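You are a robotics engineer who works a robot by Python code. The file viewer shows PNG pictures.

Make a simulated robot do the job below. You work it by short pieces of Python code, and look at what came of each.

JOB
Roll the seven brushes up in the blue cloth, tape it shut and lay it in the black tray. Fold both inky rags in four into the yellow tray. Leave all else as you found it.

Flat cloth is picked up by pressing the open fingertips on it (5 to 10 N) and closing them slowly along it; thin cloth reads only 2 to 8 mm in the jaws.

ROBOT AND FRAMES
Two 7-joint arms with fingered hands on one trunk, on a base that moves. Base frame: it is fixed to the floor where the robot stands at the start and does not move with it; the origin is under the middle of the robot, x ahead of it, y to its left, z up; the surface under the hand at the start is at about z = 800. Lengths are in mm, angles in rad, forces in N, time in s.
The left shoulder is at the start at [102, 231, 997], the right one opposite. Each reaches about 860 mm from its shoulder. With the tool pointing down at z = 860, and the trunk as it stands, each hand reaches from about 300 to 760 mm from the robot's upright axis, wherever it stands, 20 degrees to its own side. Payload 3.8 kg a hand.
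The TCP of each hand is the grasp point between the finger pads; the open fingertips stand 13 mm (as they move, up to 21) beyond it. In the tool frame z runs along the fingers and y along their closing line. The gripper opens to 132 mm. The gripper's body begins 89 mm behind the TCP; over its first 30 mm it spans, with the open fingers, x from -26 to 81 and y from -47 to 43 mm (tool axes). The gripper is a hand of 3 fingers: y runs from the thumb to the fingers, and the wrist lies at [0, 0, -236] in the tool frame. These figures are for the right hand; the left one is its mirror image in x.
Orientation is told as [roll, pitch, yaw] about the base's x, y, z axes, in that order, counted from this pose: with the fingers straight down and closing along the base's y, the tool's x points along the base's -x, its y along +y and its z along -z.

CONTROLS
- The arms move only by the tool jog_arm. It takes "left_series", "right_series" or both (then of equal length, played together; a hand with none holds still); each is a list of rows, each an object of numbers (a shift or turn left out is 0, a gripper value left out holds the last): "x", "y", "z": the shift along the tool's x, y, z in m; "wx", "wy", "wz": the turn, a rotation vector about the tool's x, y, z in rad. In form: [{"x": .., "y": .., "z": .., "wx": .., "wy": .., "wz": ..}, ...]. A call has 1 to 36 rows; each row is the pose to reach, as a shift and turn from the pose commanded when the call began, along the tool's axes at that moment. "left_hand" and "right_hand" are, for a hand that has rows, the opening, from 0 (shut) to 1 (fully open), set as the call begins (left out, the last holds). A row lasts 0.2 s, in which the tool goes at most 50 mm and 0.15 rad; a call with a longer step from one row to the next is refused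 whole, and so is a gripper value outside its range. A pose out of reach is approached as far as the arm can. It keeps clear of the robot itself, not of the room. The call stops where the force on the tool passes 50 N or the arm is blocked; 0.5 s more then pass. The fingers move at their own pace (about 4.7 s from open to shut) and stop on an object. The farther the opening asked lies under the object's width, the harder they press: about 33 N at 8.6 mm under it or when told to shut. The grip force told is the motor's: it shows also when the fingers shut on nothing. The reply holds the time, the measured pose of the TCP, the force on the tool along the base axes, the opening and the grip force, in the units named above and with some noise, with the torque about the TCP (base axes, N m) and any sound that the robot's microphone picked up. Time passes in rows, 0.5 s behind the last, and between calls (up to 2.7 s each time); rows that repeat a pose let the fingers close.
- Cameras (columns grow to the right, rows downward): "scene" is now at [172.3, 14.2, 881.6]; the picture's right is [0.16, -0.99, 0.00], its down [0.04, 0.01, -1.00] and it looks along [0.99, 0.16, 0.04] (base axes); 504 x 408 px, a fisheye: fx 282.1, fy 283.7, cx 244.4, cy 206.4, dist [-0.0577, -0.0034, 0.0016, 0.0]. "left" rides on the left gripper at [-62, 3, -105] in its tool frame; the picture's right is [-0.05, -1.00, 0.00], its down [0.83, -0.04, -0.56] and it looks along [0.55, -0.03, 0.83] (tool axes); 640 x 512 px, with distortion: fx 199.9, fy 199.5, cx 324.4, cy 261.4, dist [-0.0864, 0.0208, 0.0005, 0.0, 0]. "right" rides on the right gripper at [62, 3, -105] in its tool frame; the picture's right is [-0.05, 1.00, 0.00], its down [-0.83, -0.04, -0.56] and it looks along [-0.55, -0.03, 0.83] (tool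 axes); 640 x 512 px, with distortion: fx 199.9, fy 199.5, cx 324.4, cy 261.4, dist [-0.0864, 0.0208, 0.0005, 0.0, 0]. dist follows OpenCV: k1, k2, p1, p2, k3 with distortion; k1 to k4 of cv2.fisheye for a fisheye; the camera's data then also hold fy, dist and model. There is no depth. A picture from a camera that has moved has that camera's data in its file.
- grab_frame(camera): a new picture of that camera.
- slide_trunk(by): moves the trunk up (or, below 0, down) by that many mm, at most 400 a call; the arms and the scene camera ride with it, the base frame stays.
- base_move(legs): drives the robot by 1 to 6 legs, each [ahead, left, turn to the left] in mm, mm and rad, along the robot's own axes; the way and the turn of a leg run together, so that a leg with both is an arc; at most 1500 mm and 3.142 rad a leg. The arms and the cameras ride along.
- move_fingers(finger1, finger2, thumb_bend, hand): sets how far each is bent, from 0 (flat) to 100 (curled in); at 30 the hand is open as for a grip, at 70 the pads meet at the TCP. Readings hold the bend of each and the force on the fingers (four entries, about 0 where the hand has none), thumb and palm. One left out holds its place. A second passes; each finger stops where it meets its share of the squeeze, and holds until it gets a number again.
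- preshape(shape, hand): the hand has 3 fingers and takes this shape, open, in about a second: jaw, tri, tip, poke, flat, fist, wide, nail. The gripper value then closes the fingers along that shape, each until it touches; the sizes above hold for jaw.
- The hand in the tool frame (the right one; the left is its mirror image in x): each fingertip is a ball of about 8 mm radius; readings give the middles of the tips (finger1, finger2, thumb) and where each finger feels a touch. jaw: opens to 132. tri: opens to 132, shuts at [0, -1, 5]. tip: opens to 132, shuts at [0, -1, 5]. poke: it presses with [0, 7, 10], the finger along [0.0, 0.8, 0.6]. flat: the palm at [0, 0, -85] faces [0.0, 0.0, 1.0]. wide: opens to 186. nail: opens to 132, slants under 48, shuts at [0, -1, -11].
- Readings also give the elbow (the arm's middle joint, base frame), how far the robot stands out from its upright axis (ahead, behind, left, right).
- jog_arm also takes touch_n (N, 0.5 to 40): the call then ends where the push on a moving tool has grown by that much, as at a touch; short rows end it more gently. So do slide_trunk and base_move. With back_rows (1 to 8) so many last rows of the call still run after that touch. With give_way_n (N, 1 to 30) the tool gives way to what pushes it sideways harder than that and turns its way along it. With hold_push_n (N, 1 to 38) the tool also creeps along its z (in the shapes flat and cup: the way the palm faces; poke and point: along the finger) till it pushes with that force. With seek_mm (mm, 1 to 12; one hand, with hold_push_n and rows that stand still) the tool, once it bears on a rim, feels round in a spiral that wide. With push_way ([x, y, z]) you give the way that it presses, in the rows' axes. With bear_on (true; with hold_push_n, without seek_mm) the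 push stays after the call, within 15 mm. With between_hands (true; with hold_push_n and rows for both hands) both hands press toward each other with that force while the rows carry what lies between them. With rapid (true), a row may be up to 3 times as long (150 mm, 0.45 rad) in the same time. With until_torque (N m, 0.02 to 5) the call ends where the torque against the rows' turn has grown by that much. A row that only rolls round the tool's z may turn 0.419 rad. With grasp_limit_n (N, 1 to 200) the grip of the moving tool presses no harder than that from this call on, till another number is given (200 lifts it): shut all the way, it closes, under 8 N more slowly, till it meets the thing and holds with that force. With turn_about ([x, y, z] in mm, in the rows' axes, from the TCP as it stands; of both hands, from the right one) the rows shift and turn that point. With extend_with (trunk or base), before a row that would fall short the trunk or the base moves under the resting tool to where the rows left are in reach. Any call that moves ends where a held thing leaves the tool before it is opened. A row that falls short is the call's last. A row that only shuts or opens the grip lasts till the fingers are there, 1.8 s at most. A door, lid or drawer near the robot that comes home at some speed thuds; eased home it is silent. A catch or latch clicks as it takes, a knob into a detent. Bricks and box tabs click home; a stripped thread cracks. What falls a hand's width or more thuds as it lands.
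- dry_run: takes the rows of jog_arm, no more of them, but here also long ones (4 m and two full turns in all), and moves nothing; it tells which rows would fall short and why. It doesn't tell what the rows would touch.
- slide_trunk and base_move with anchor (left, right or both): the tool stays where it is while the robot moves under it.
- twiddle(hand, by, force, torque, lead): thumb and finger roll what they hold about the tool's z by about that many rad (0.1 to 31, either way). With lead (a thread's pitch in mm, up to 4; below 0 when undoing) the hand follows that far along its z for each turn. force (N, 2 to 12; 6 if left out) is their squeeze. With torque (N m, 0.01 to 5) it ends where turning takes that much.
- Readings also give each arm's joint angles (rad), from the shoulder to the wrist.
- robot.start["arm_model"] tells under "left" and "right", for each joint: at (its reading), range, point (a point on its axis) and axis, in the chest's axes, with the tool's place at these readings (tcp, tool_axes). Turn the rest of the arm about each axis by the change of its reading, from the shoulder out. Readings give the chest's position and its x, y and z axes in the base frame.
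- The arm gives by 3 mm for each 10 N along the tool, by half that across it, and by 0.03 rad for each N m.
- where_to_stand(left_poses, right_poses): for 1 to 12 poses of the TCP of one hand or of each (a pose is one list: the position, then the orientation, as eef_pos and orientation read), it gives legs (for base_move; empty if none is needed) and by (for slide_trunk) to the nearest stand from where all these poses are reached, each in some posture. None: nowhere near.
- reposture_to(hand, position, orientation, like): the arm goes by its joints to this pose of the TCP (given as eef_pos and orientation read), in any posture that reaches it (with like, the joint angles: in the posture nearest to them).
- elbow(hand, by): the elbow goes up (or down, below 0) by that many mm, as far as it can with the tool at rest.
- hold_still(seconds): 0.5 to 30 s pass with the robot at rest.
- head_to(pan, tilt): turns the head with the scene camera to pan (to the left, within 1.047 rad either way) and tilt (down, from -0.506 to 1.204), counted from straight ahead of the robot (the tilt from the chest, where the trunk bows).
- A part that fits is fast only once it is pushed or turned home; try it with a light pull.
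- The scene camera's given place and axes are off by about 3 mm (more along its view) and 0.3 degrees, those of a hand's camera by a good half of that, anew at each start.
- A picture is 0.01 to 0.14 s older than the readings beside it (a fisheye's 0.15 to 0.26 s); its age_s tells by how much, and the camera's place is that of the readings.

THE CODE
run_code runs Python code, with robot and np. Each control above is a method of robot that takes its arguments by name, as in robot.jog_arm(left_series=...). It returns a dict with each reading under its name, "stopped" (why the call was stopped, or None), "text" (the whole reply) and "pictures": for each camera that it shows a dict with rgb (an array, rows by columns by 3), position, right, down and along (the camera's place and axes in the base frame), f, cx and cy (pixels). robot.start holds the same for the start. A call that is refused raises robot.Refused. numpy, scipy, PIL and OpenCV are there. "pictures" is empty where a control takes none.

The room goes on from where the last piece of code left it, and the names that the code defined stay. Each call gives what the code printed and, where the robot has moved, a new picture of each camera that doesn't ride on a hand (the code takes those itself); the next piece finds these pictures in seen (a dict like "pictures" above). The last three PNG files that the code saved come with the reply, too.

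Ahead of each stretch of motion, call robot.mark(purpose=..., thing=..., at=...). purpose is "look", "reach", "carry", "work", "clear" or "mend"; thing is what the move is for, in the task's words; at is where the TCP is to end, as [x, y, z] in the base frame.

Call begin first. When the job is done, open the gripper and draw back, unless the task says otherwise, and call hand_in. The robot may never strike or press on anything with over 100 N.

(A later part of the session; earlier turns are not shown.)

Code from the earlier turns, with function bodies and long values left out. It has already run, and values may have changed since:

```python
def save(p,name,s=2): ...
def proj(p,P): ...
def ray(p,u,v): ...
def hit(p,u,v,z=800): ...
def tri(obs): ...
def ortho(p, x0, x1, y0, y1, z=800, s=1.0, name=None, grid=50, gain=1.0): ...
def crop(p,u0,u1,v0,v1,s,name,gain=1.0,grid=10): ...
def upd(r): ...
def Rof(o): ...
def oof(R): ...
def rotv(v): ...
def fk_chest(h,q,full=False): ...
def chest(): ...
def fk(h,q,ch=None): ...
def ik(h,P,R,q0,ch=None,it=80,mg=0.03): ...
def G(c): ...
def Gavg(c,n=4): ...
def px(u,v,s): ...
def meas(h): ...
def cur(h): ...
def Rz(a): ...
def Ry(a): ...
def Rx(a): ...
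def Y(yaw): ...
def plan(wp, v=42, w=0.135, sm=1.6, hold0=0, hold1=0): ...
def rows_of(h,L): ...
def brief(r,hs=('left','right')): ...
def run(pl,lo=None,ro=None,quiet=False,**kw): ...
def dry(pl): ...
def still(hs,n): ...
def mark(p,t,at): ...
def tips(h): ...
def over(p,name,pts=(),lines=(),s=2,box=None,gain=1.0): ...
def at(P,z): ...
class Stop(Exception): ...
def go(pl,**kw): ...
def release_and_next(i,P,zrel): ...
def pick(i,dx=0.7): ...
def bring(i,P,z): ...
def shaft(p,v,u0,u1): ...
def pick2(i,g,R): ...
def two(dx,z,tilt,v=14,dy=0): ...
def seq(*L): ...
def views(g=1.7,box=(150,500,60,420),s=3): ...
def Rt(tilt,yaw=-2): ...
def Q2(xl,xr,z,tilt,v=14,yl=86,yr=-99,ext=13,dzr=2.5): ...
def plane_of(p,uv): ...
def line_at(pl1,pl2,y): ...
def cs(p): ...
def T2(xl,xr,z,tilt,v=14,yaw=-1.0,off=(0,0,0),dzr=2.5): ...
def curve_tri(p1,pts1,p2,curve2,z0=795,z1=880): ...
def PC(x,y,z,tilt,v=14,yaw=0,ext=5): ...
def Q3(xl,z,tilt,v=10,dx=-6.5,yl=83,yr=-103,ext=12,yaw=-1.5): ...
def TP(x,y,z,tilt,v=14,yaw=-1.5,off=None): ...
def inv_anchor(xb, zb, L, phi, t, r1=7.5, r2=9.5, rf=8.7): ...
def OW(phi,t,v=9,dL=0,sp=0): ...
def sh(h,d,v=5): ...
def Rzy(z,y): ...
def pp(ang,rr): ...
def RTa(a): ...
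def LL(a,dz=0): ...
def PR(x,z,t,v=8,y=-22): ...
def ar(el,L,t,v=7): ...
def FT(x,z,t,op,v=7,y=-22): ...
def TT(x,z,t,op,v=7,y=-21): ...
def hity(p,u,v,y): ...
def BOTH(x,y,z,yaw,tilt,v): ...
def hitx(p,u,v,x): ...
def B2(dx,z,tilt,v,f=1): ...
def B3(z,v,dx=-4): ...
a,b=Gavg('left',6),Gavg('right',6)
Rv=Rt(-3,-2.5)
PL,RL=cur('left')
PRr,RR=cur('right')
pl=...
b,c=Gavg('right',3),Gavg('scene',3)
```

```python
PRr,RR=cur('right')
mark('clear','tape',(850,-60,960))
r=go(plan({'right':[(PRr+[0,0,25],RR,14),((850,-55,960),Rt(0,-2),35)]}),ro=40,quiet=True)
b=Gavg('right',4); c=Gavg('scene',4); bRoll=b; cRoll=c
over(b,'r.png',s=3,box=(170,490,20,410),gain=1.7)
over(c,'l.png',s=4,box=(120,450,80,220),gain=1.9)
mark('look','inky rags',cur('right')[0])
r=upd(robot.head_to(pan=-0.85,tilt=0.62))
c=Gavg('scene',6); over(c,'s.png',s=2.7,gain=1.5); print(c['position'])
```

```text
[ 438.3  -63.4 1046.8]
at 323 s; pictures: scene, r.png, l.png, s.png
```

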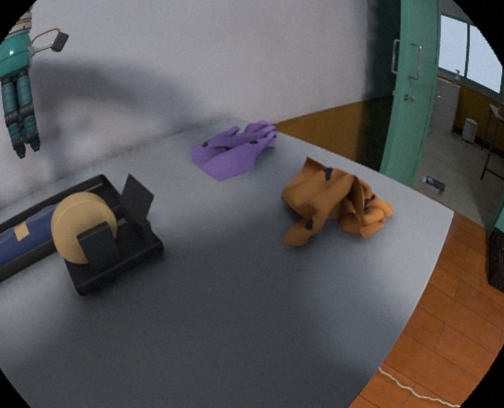

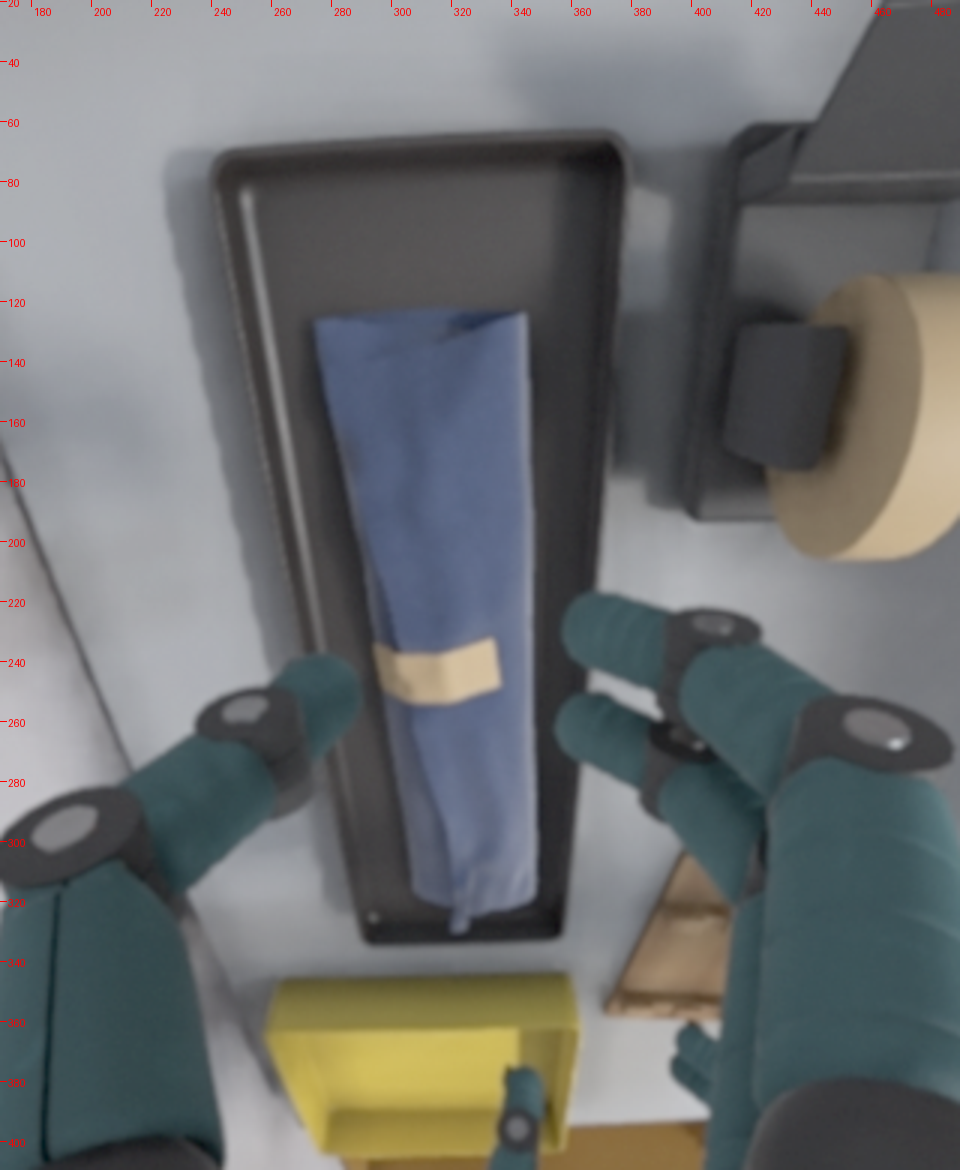

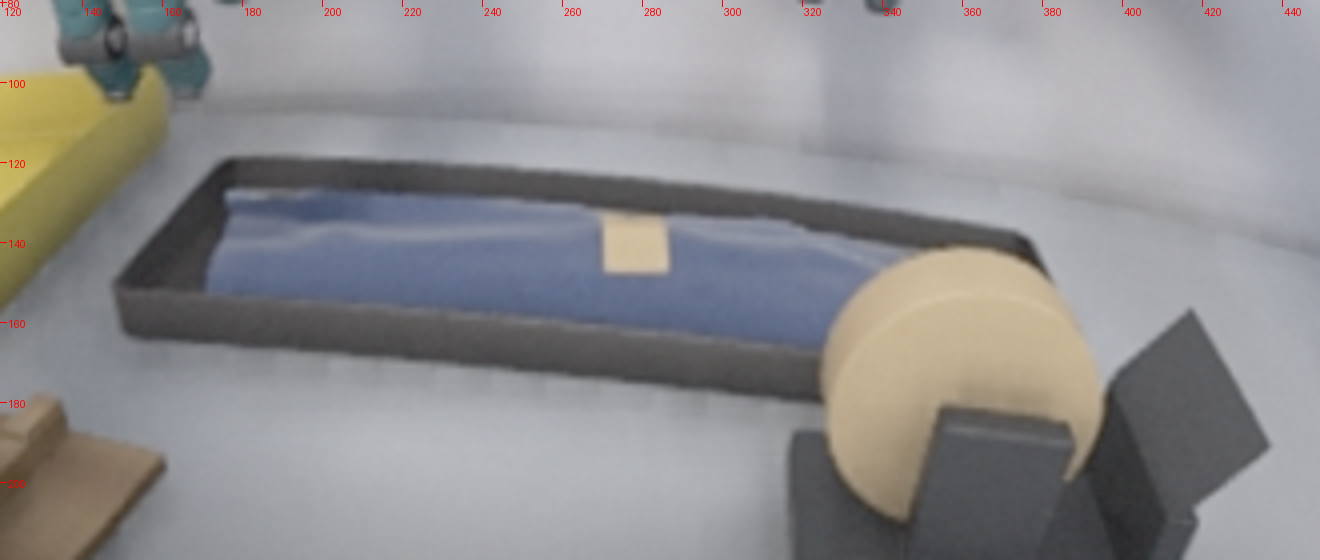

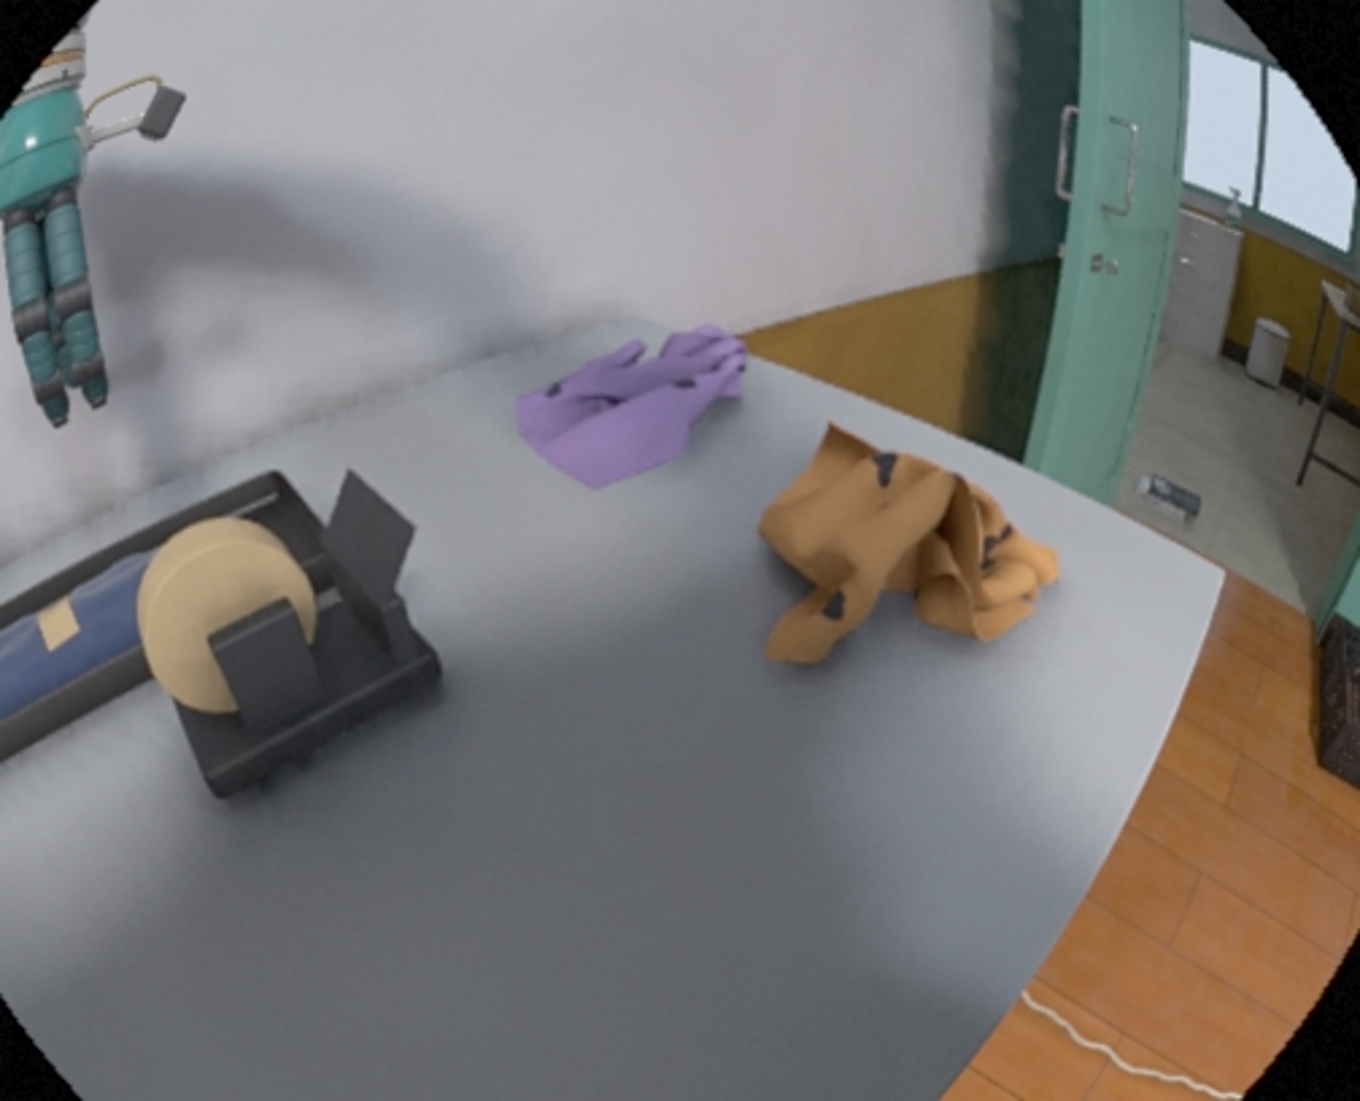

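```python
cRag0=c
pl=plan({'right':[((815,-250,975),Rt(0,-2),45),((800,-400,950),Rt(0,-2),35)]}); dry(pl)
mark('reach','inky rags',(800,-400,950))
r=go(pl,quiet=True)
b=Gavg('right',6); c=Gavg('scene',4); bP0=b
ortho(b,700,960,-570,-290,z=815,s=4,name='r.png',grid=20,gain=1.4)
crop(cRag0,180,290,105,195,11,'s.png',gain=1.3)
crop(b,180,500,20,280,4,'l.png',gain=1.4)
```

```text
dry 11 rows: every row is in reach
right fingertips at the last pose, as now bent (base frame): [[772.0, -412.0, 943.0], [773.0, -388.0, 942.0], [830.0, -402.0, 943.0]]
at 326 s; pictures: scene, r.png, s.png, l.png
```

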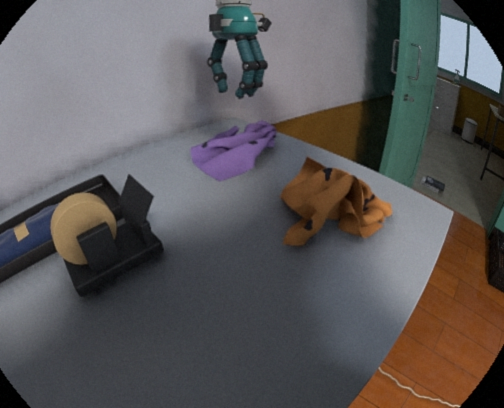

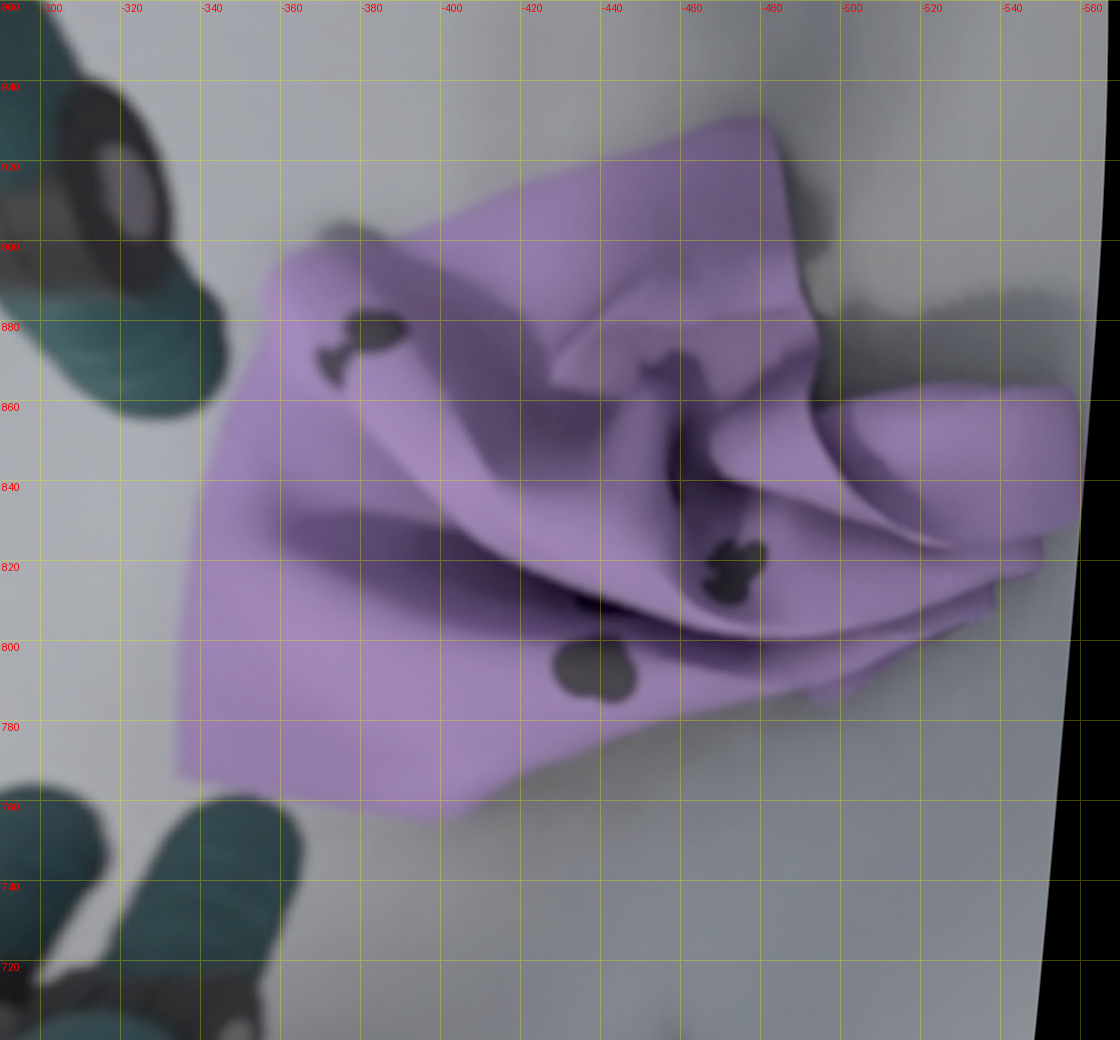

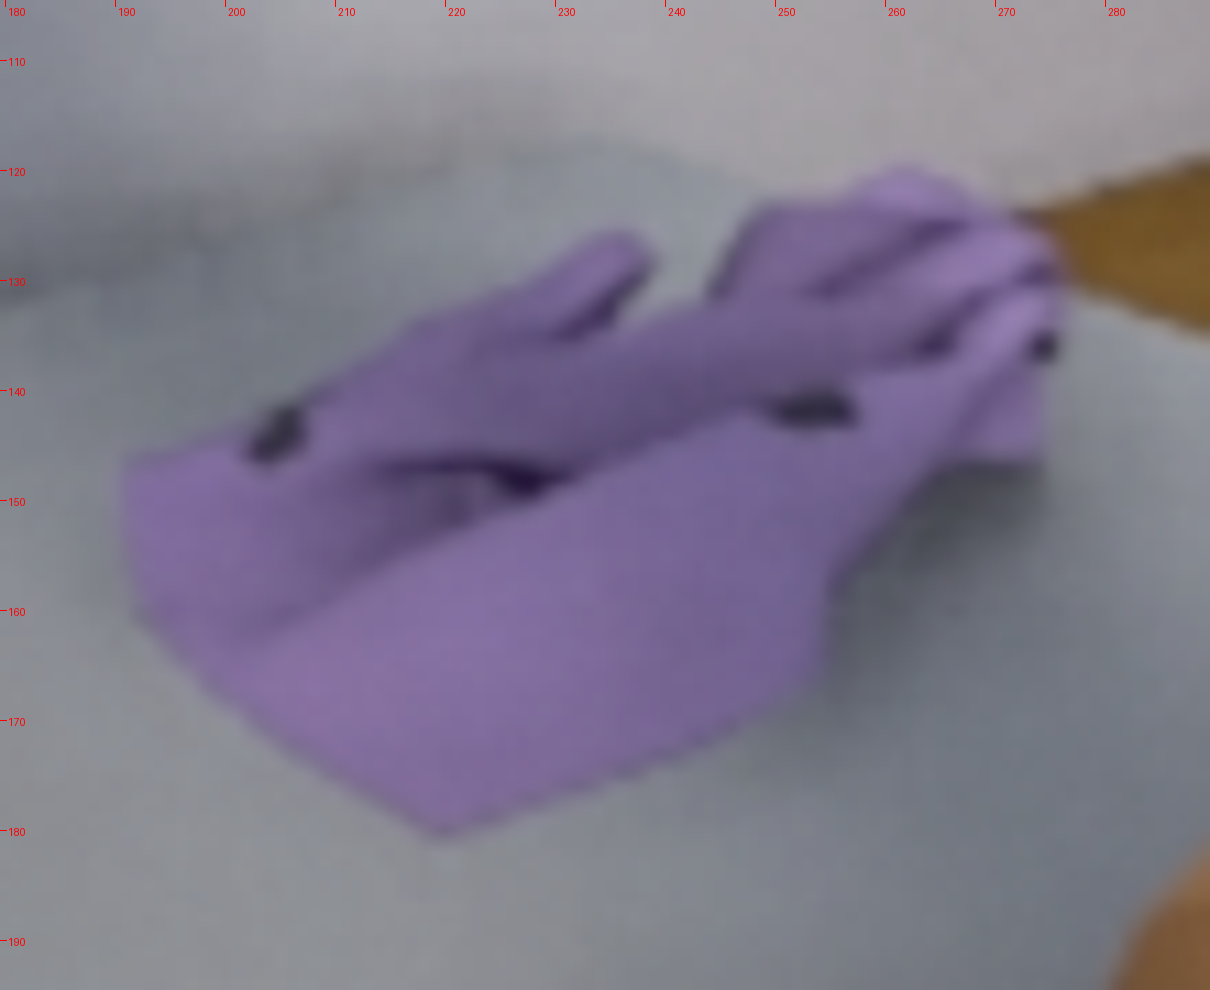

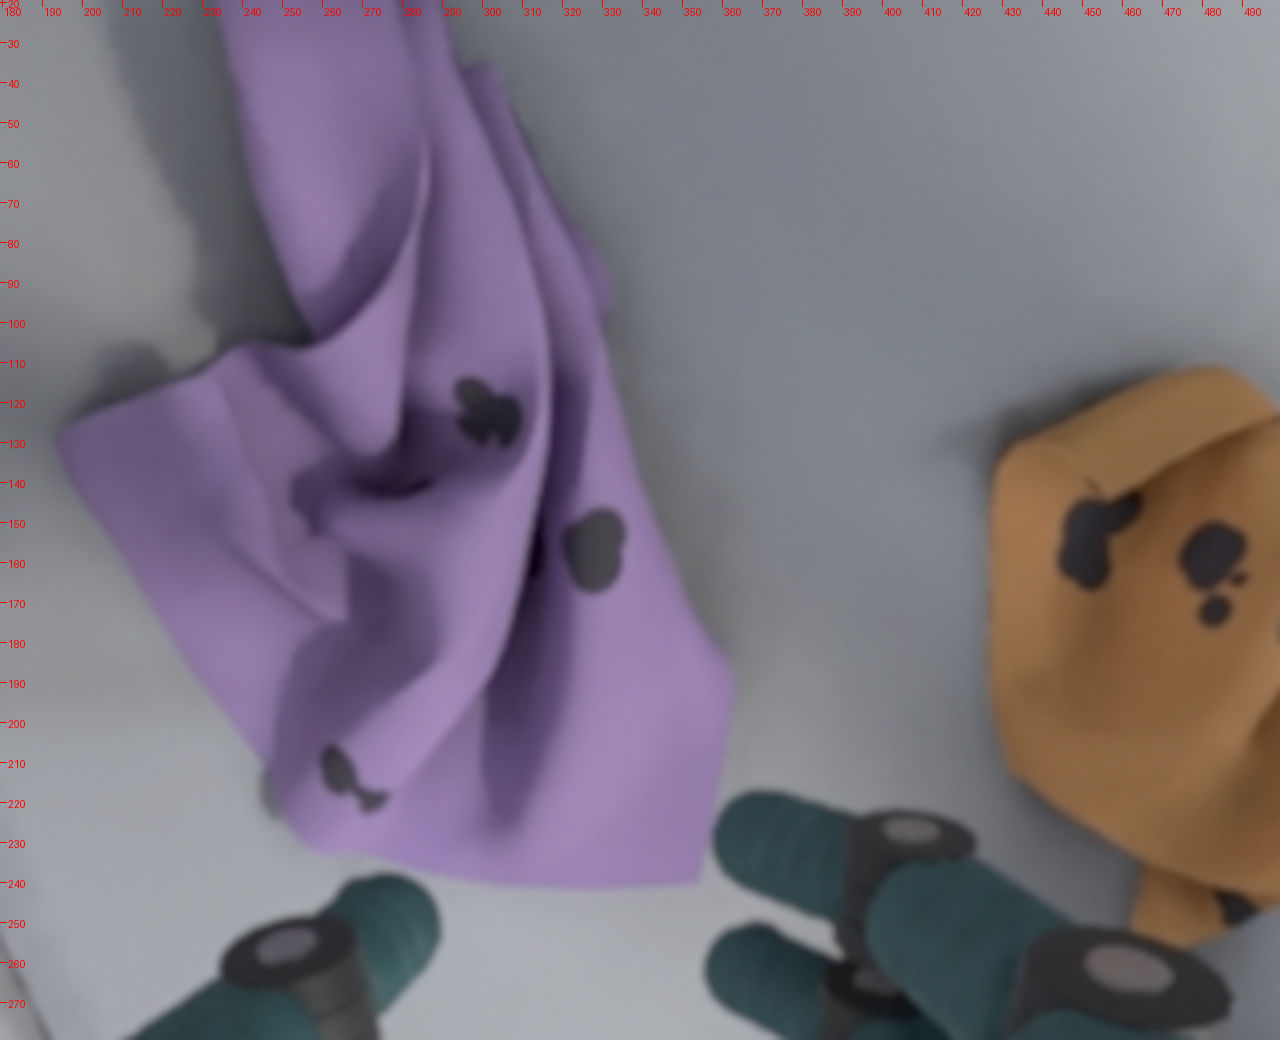

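```python
A=hit(b,354.3,240.3,804); e1=hit(b,320,241.5,806); e2=hit(b,359.5,210,804)
print(A,e1,e2, tri([(b,354.3,240.3),(cRag0,219.5,180.7)]))
d1=(e1-A)[:2]; d1/=np.linalg.norm(d1); d2=(e2-A)[:2]; d2/=np.linalg.norm(d2); dg=(d1+d2)/np.linalg.norm(d1+d2)
print(d1,d2,np.degrees(np.arccos(d1@d2)),dg,np.degrees(np.arctan2(dg[1],dg[0])))
print('ink',tri([(b,328,157),(cRag0,253.5,142)]),tri([(b,264,212),(cRag0,205,144)]),'far tip',tri([(b,194,129),(cRag0,236,126)]))
over(b,'r.png',s=3,box=(400,640,60,360),gain=1.4)
crop(cRag0,270,400,145,255,9,'s.png',gain=1.3)
```

```text
[ 764.39125231 -328.24577167  804.        ] [ 812.52778738 -331.50165131  806.        ] [ 757.35675364 -372.06458119  804.        ] (array([ 761.92524153, -331.33250064,  804.51740384]), array([3.6, 3.6]))
[ 0.99772034 -0.06748424] [-0.15850654 -0.98735793] 95.25071848539439 [ 0.62258481 -0.78255233] -51.494862031420695
ink (array([ 789.2960944 , -444.4339312 ,  833.93285651]), array([5.2, 5.2])) (array([ 871.33190568, -389.65379522,  824.27618722]), array([3.4, 3.4])) far tip (array([ 900.57684283, -489.22132299,  836.58275264]), array([17.9, 17.9]))
at 326 s; pictures: r.png, s.png
```

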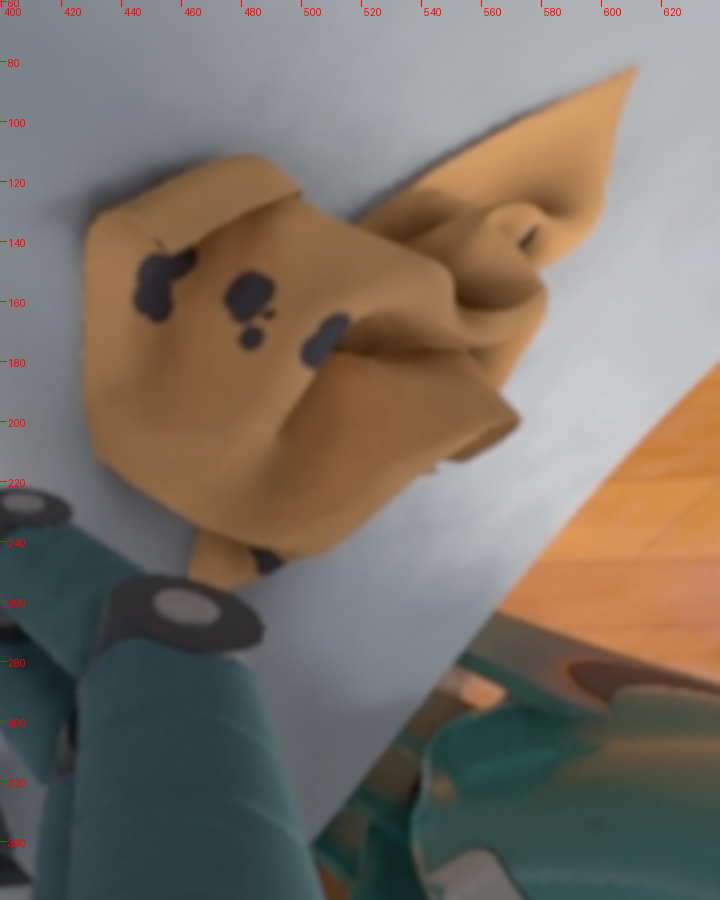

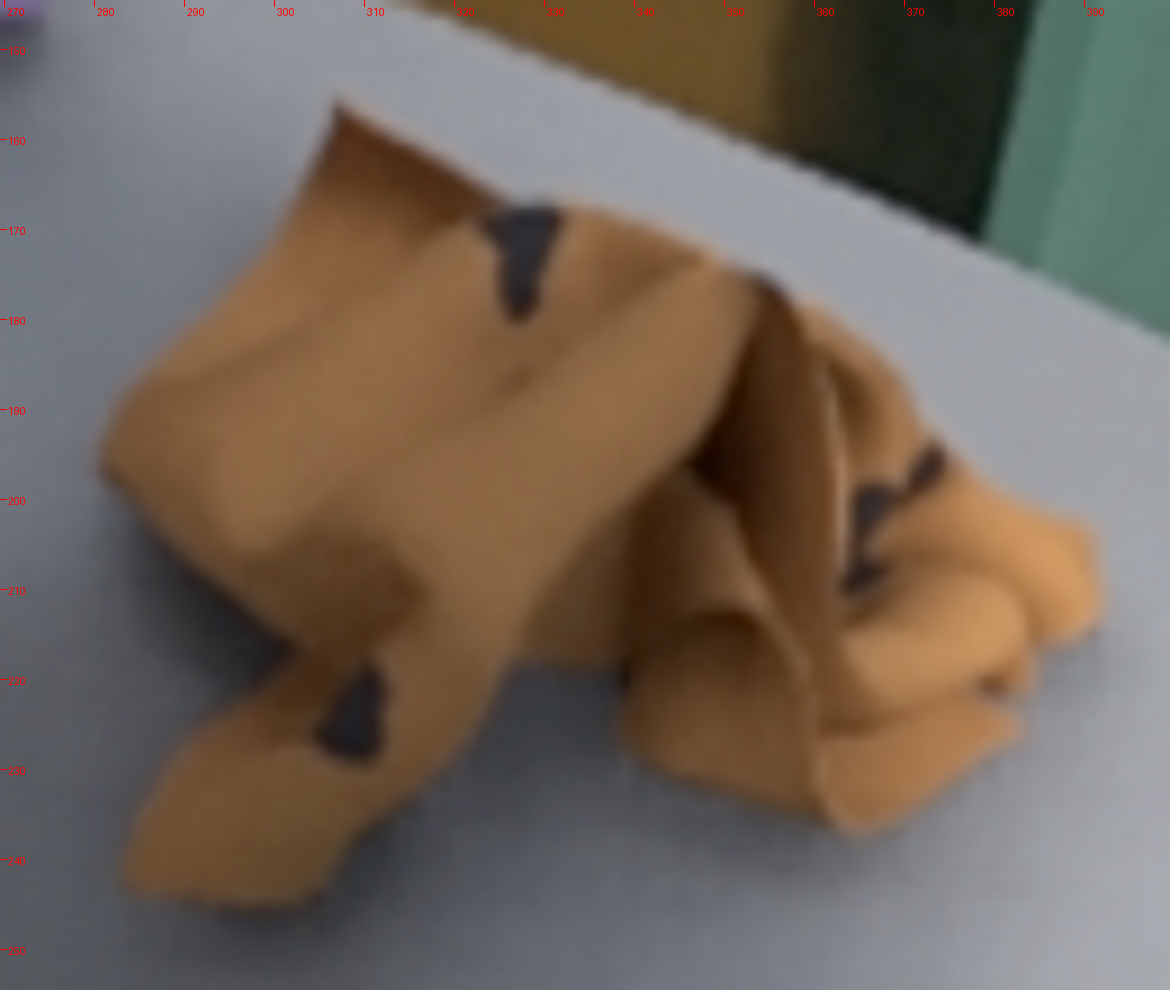

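```python
print(meas('right'),meas('left'))
pR=Gavg('right',3); pS=Gavg('scene',3)
from PIL import Image
Image.fromarray(pR['rgb']).resize((1280,1024)).save('r.png')
Image.fromarray(pS['rgb']).resize((1008,816)).save('s.png')
```

```text
(array([ 800.5, -401.5,  948.3]), array([[-0.03478903, -0.99939467,  0.00013916],
       [-0.99938667,  0.03478931,  0.00399757],
       [-0.00399999, -0.        , -0.999992  ]])) (array([800.4, 150.1, 934.9]), array([[-0.00379631, -0.99585587,  0.09086624],
       [-0.99999079,  0.00359886, -0.0023367 ],
       [ 0.002     , -0.09087428, -0.99586036]]))
at 326 s; pictures: r.png, s.png
```

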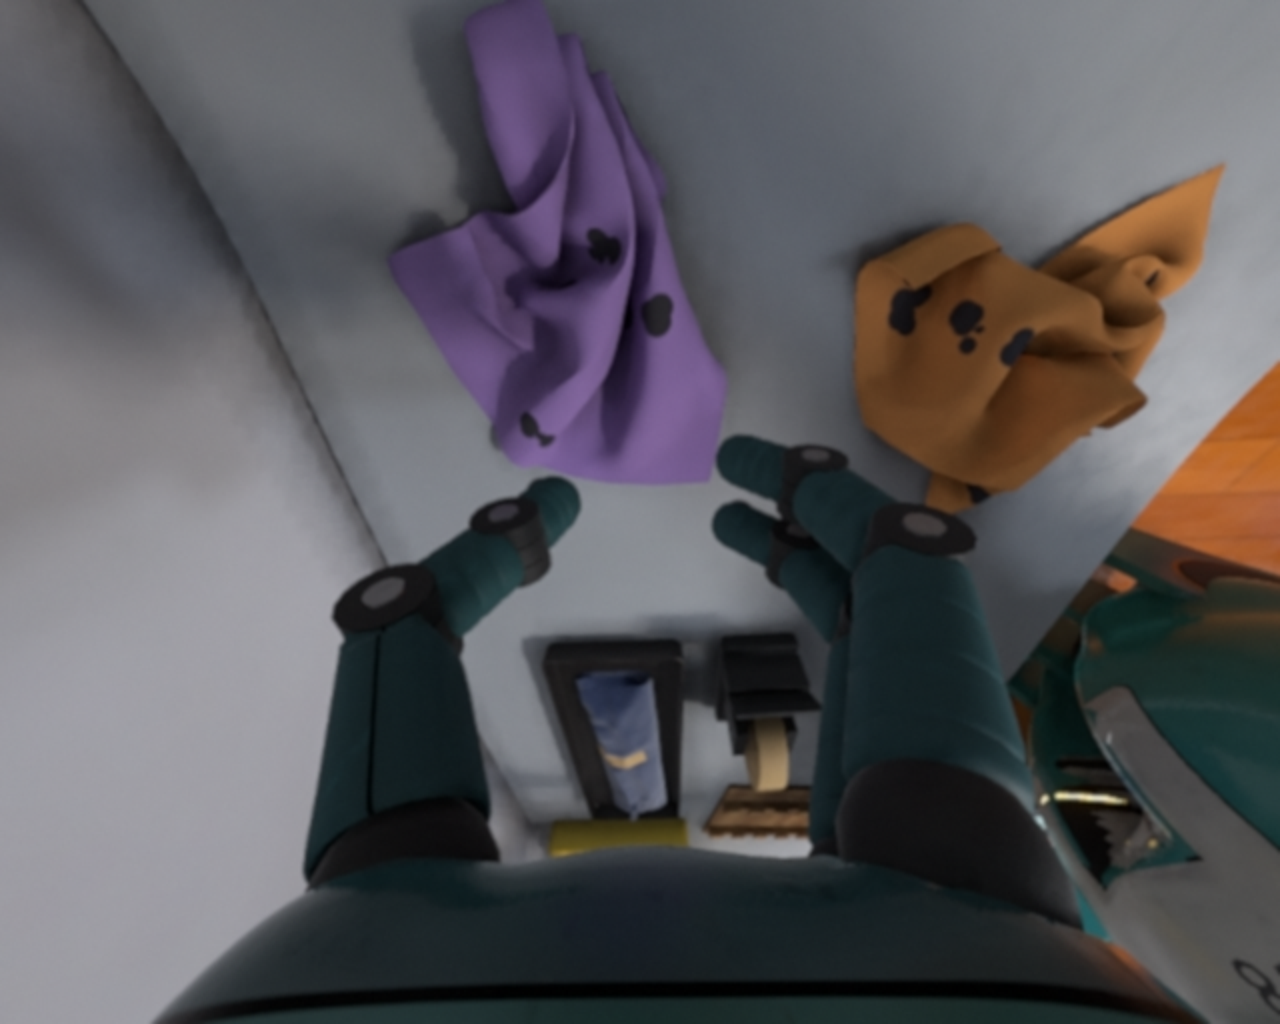

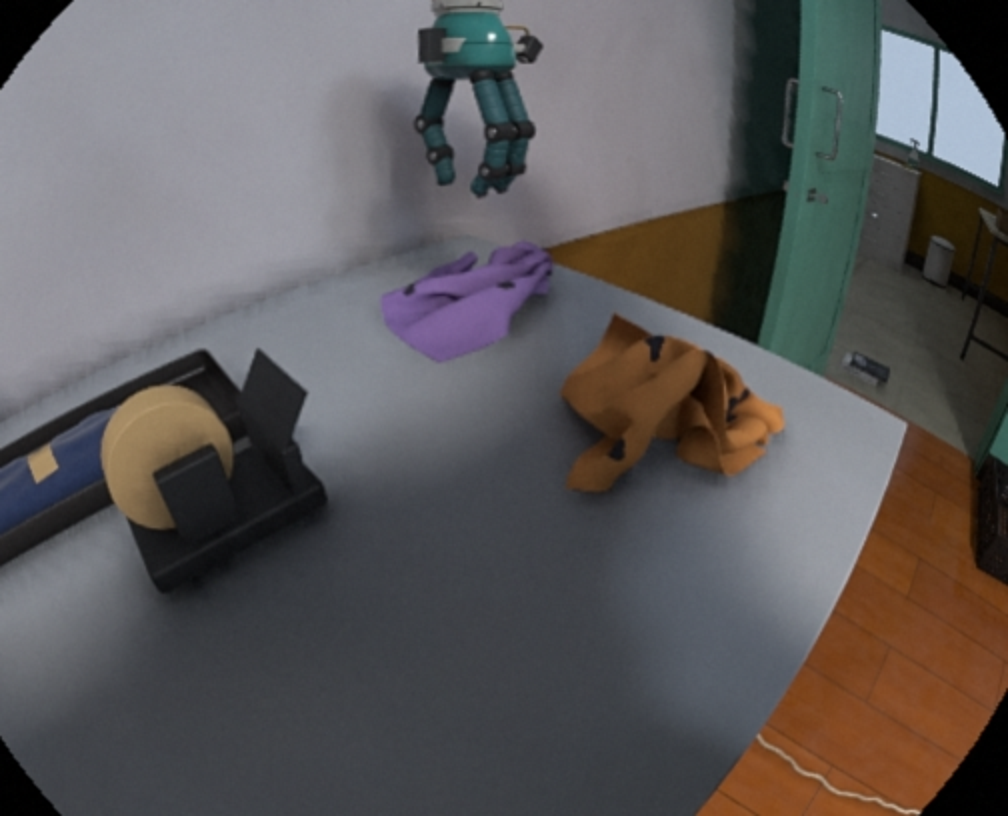

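```python
ortho(pR,700,1000,-620,-280,z=804,s=3,name='o1.png',gain=1.3)
ortho(pR,420,740,-620,-250,z=804,s=3,name='o2.png',gain=1.3)
crop(pS,170,410,100,260,5,'c1.png',gain=1.3)
```

```text
at 326 s; pictures: o1.png, o2.png, c1.png
```

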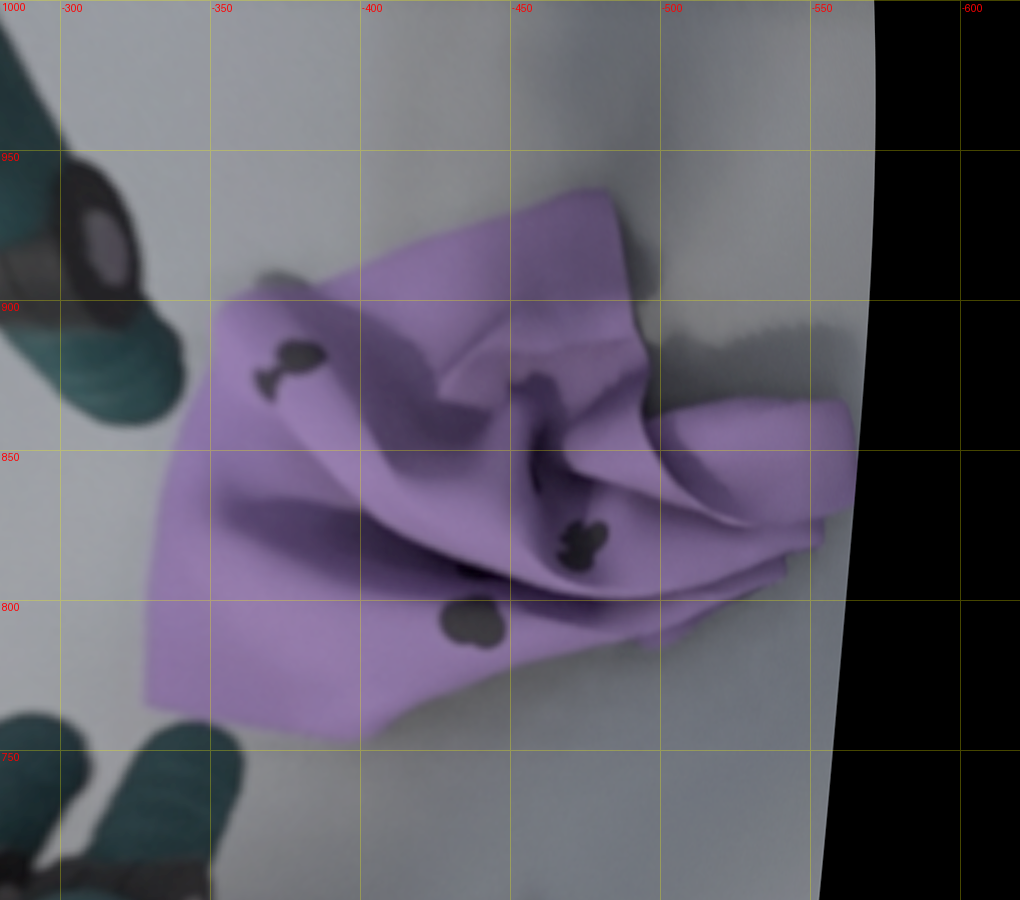

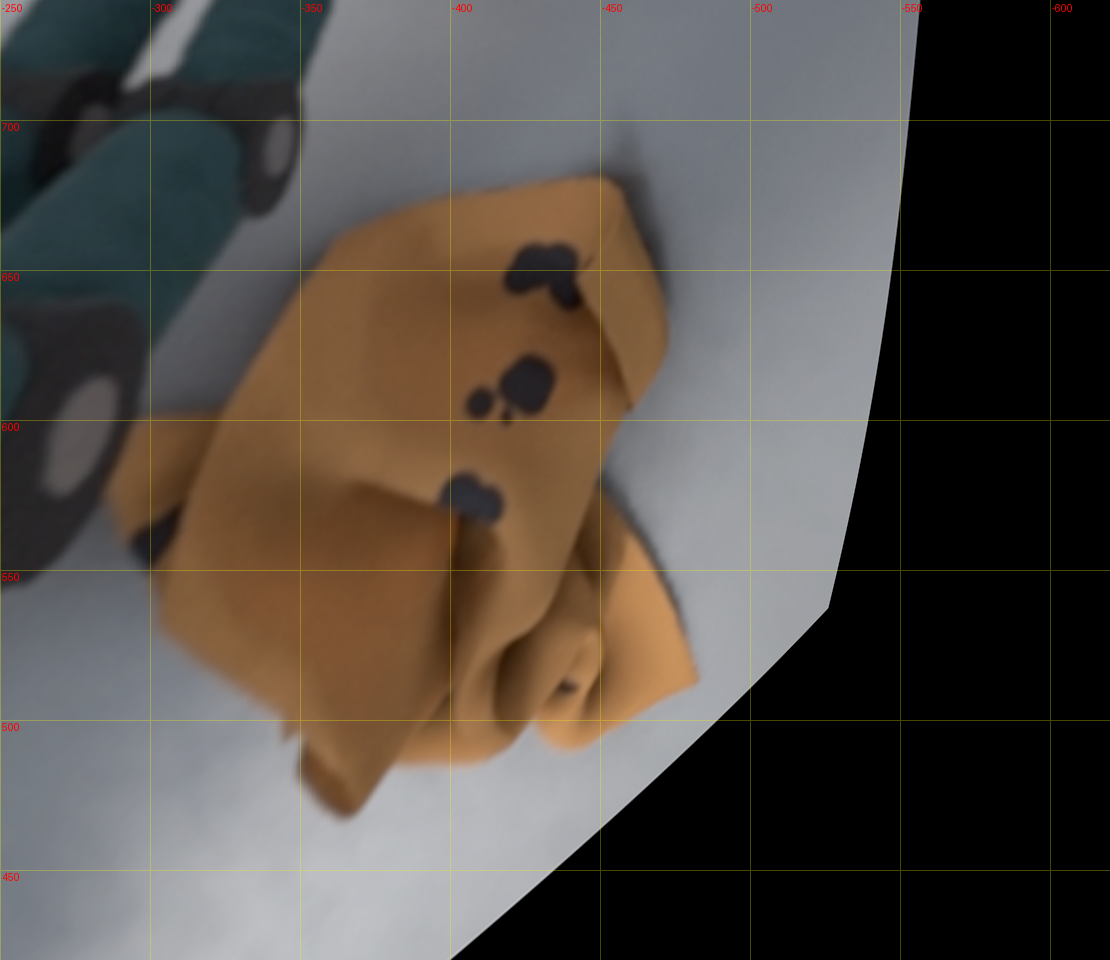

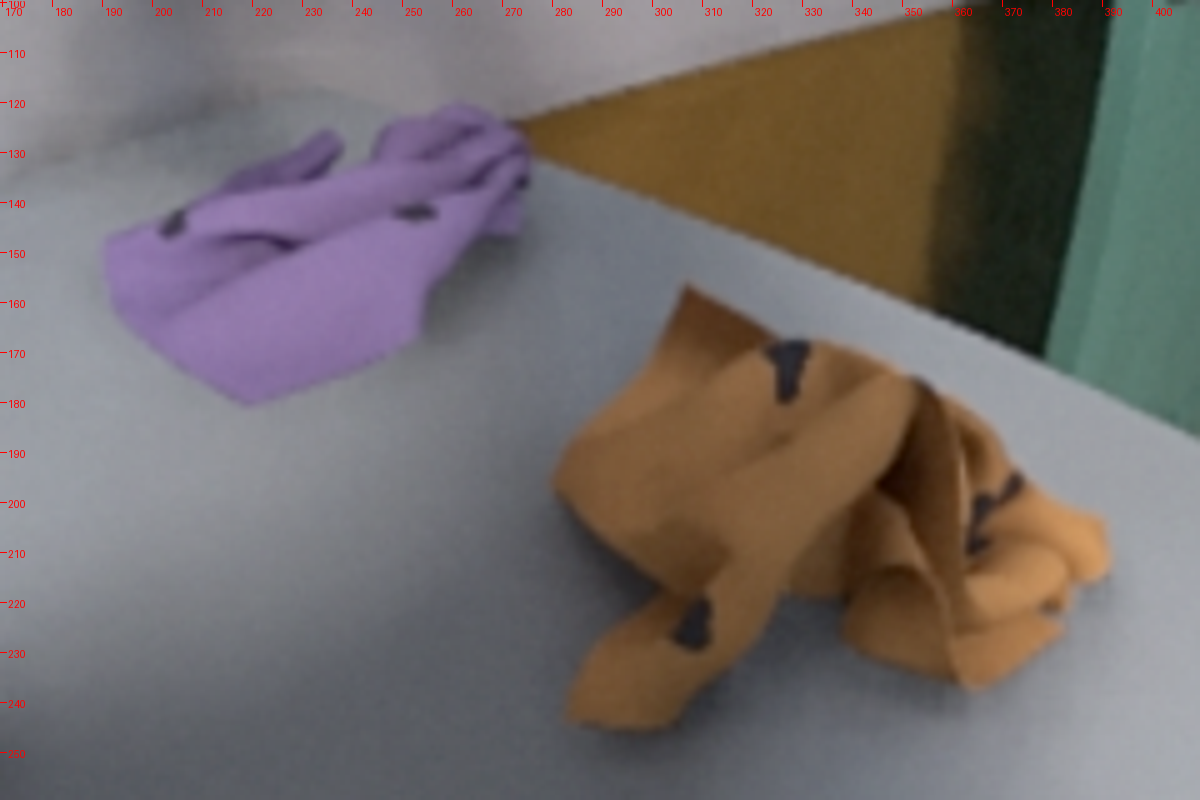

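```python
A=np.array([764.4,-328.2]); dg=np.array([0.62,-0.78]); dg/=np.linalg.norm(dg)
g=A+31*dg
pl=plan({'right':[((g[0],g[1],842),Y(-51.5))]},w=0.145)
dry(pl)
mark('reach','purple inky rag',(g[0],g[1],817))
r=go(pl,ro=28)
pR=Gavg('right',3)
ortho(pR,720,900,-450,-280,z=804,s=5,name='o1.png',gain=1.3,grid=20)
T=tips('right'); print(T)
over(pR,'r.png',pts=[(t[0],t[1],804) for t in T],s=2,gain=1.2)
```

```text
dry 19 rows: every row is in reach
right fingertips at the last pose, as now bent (base frame): [[798.0, -326.0, 835.0], [813.0, -345.0, 834.0], [760.0, -372.0, 835.0]]
t 330.2 stopped: None
  right [783.4, -352.4, 839.7] [  0.    0.2 -51.5] F [-0.2, -0.1, 0.1] w 28.2 grip 0.1 tips [[12.2, 22.3, 4.0], [-11.8, 21.5, 5.7], [0.0, -22.6, 3.1]] q [1.674, 1.15, -1.943, 1.424, 1.883, -1.0, -0.188]
  >> right joints allow a turn about the tool's z of: [3.316, -2.793]
[[ 793.25369051 -328.9622871   835.73661795]
 [ 807.56171679 -348.24104296  833.9646257 ]
 [ 765.70508083 -366.4588023   836.60001395]]
at 330 s; pictures: scene, o1.png, r.png
```

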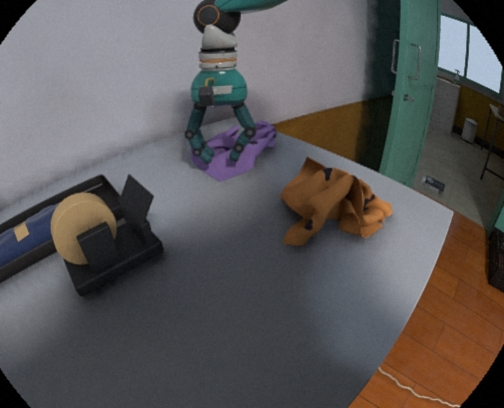

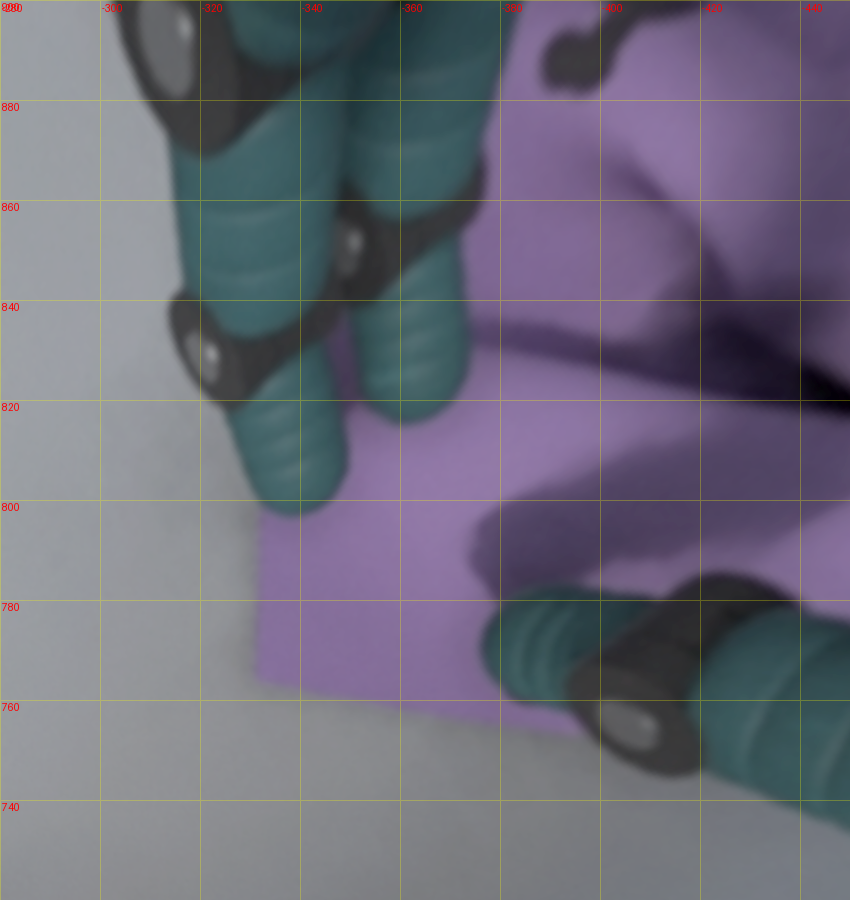

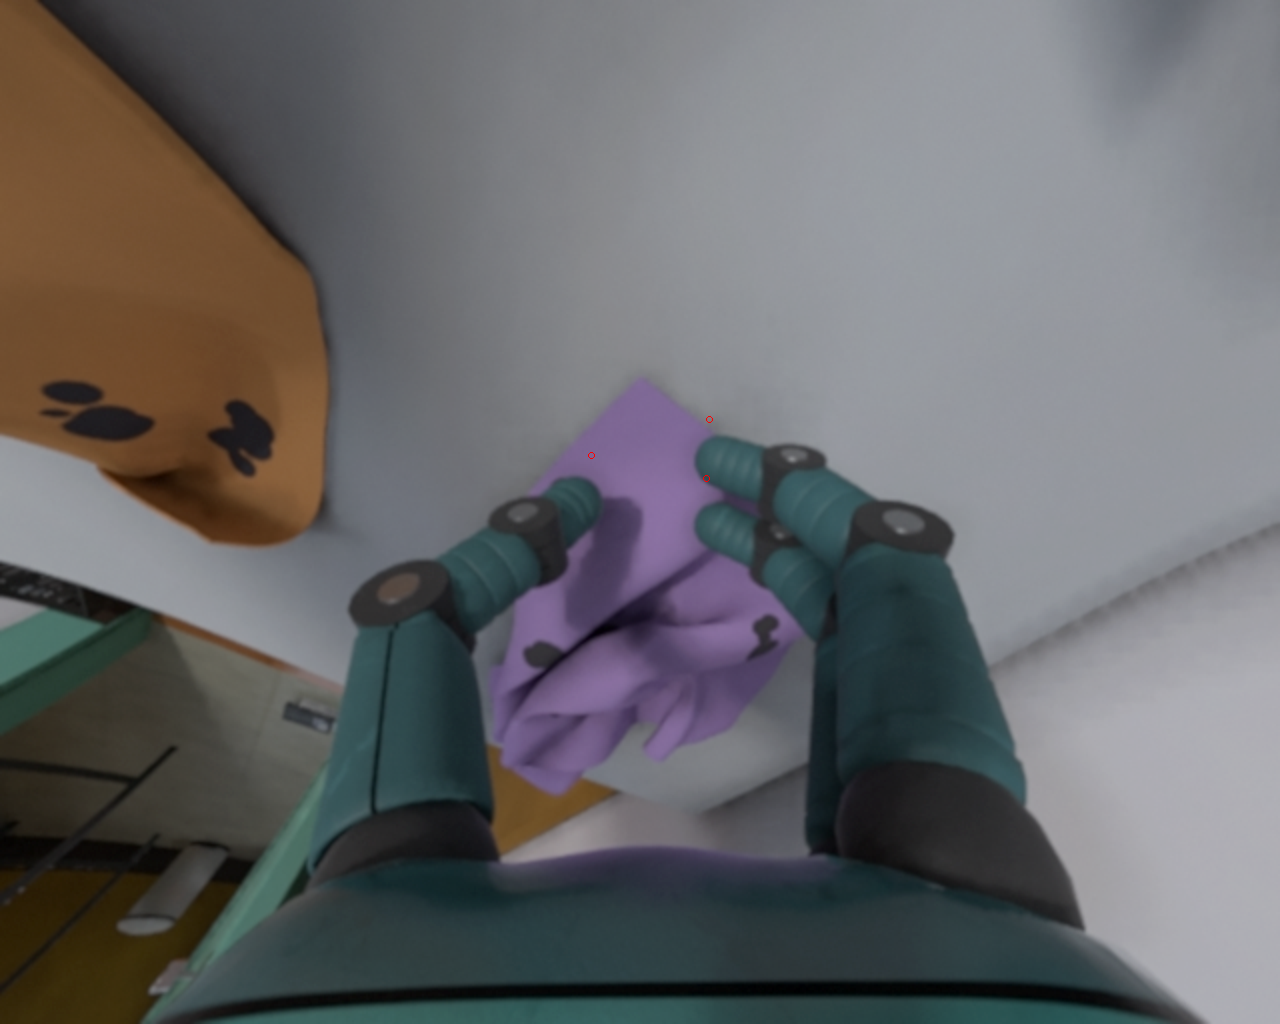

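```python
mark('reach','purple inky rag',(784,-357.5,816))
r=go(plan({'right':[((784,-357.5,828),Y(-51.5),12),((784,-357.5,820),Y(-51.5),6)]}),quiet=True)
r=run(still(['right'],3),hold_push_n=6)
r=run(still(['right'],5),ro=0,hold_push_n=6,grasp_limit_n=14)
pR=Gavg('right',2)
crop(pR,220,440,150,330,5,'c1.png',gain=1.2)
```

```text
t 332.6 stopped: None
  right [784.5, -357.5, 817.3] [  0.1   0.1 -51.3] F [-1.0, 0.0, 6.9] w 28.1 grip 0.0 tips [[11.7, 21.1, 5.5], [-12.0, 21.4, 5.2], [0.0, -22.6, 3.1]] q [1.644, 1.124, -1.967, 1.384, 1.895, -0.951, -0.216]
  >> left_mean force: [-0.31, -0.23, -0.15]
  >> right_mean force: [-0.61, -0.04, 5.28]
  >> right joints allow a turn about the tool's z of: [3.491, -2.793]
t 335.6 stopped: None
  right [785.0, -357.7, 817.7] [  0.1   0.  -51.3] F [-0.9, 0.2, 5.7] w 0.0 grip 14.0 tips [[12.1, -0.2, 3.6], [-11.9, 6.8, 6.0], [-0.4, -4.8, 4.3]] q [1.644, 1.124, -1.967, 1.386, 1.894, -0.951, -0.213]
  >> left_mean force: [-0.26, -0.28, -0.21]
  >> right_mean force: [-0.31, 0.05, 5.27]
  >> right joints allow a turn about the tool's z of: [3.491, -2.793]
at 336 s; pictures: scene, c1.png
```

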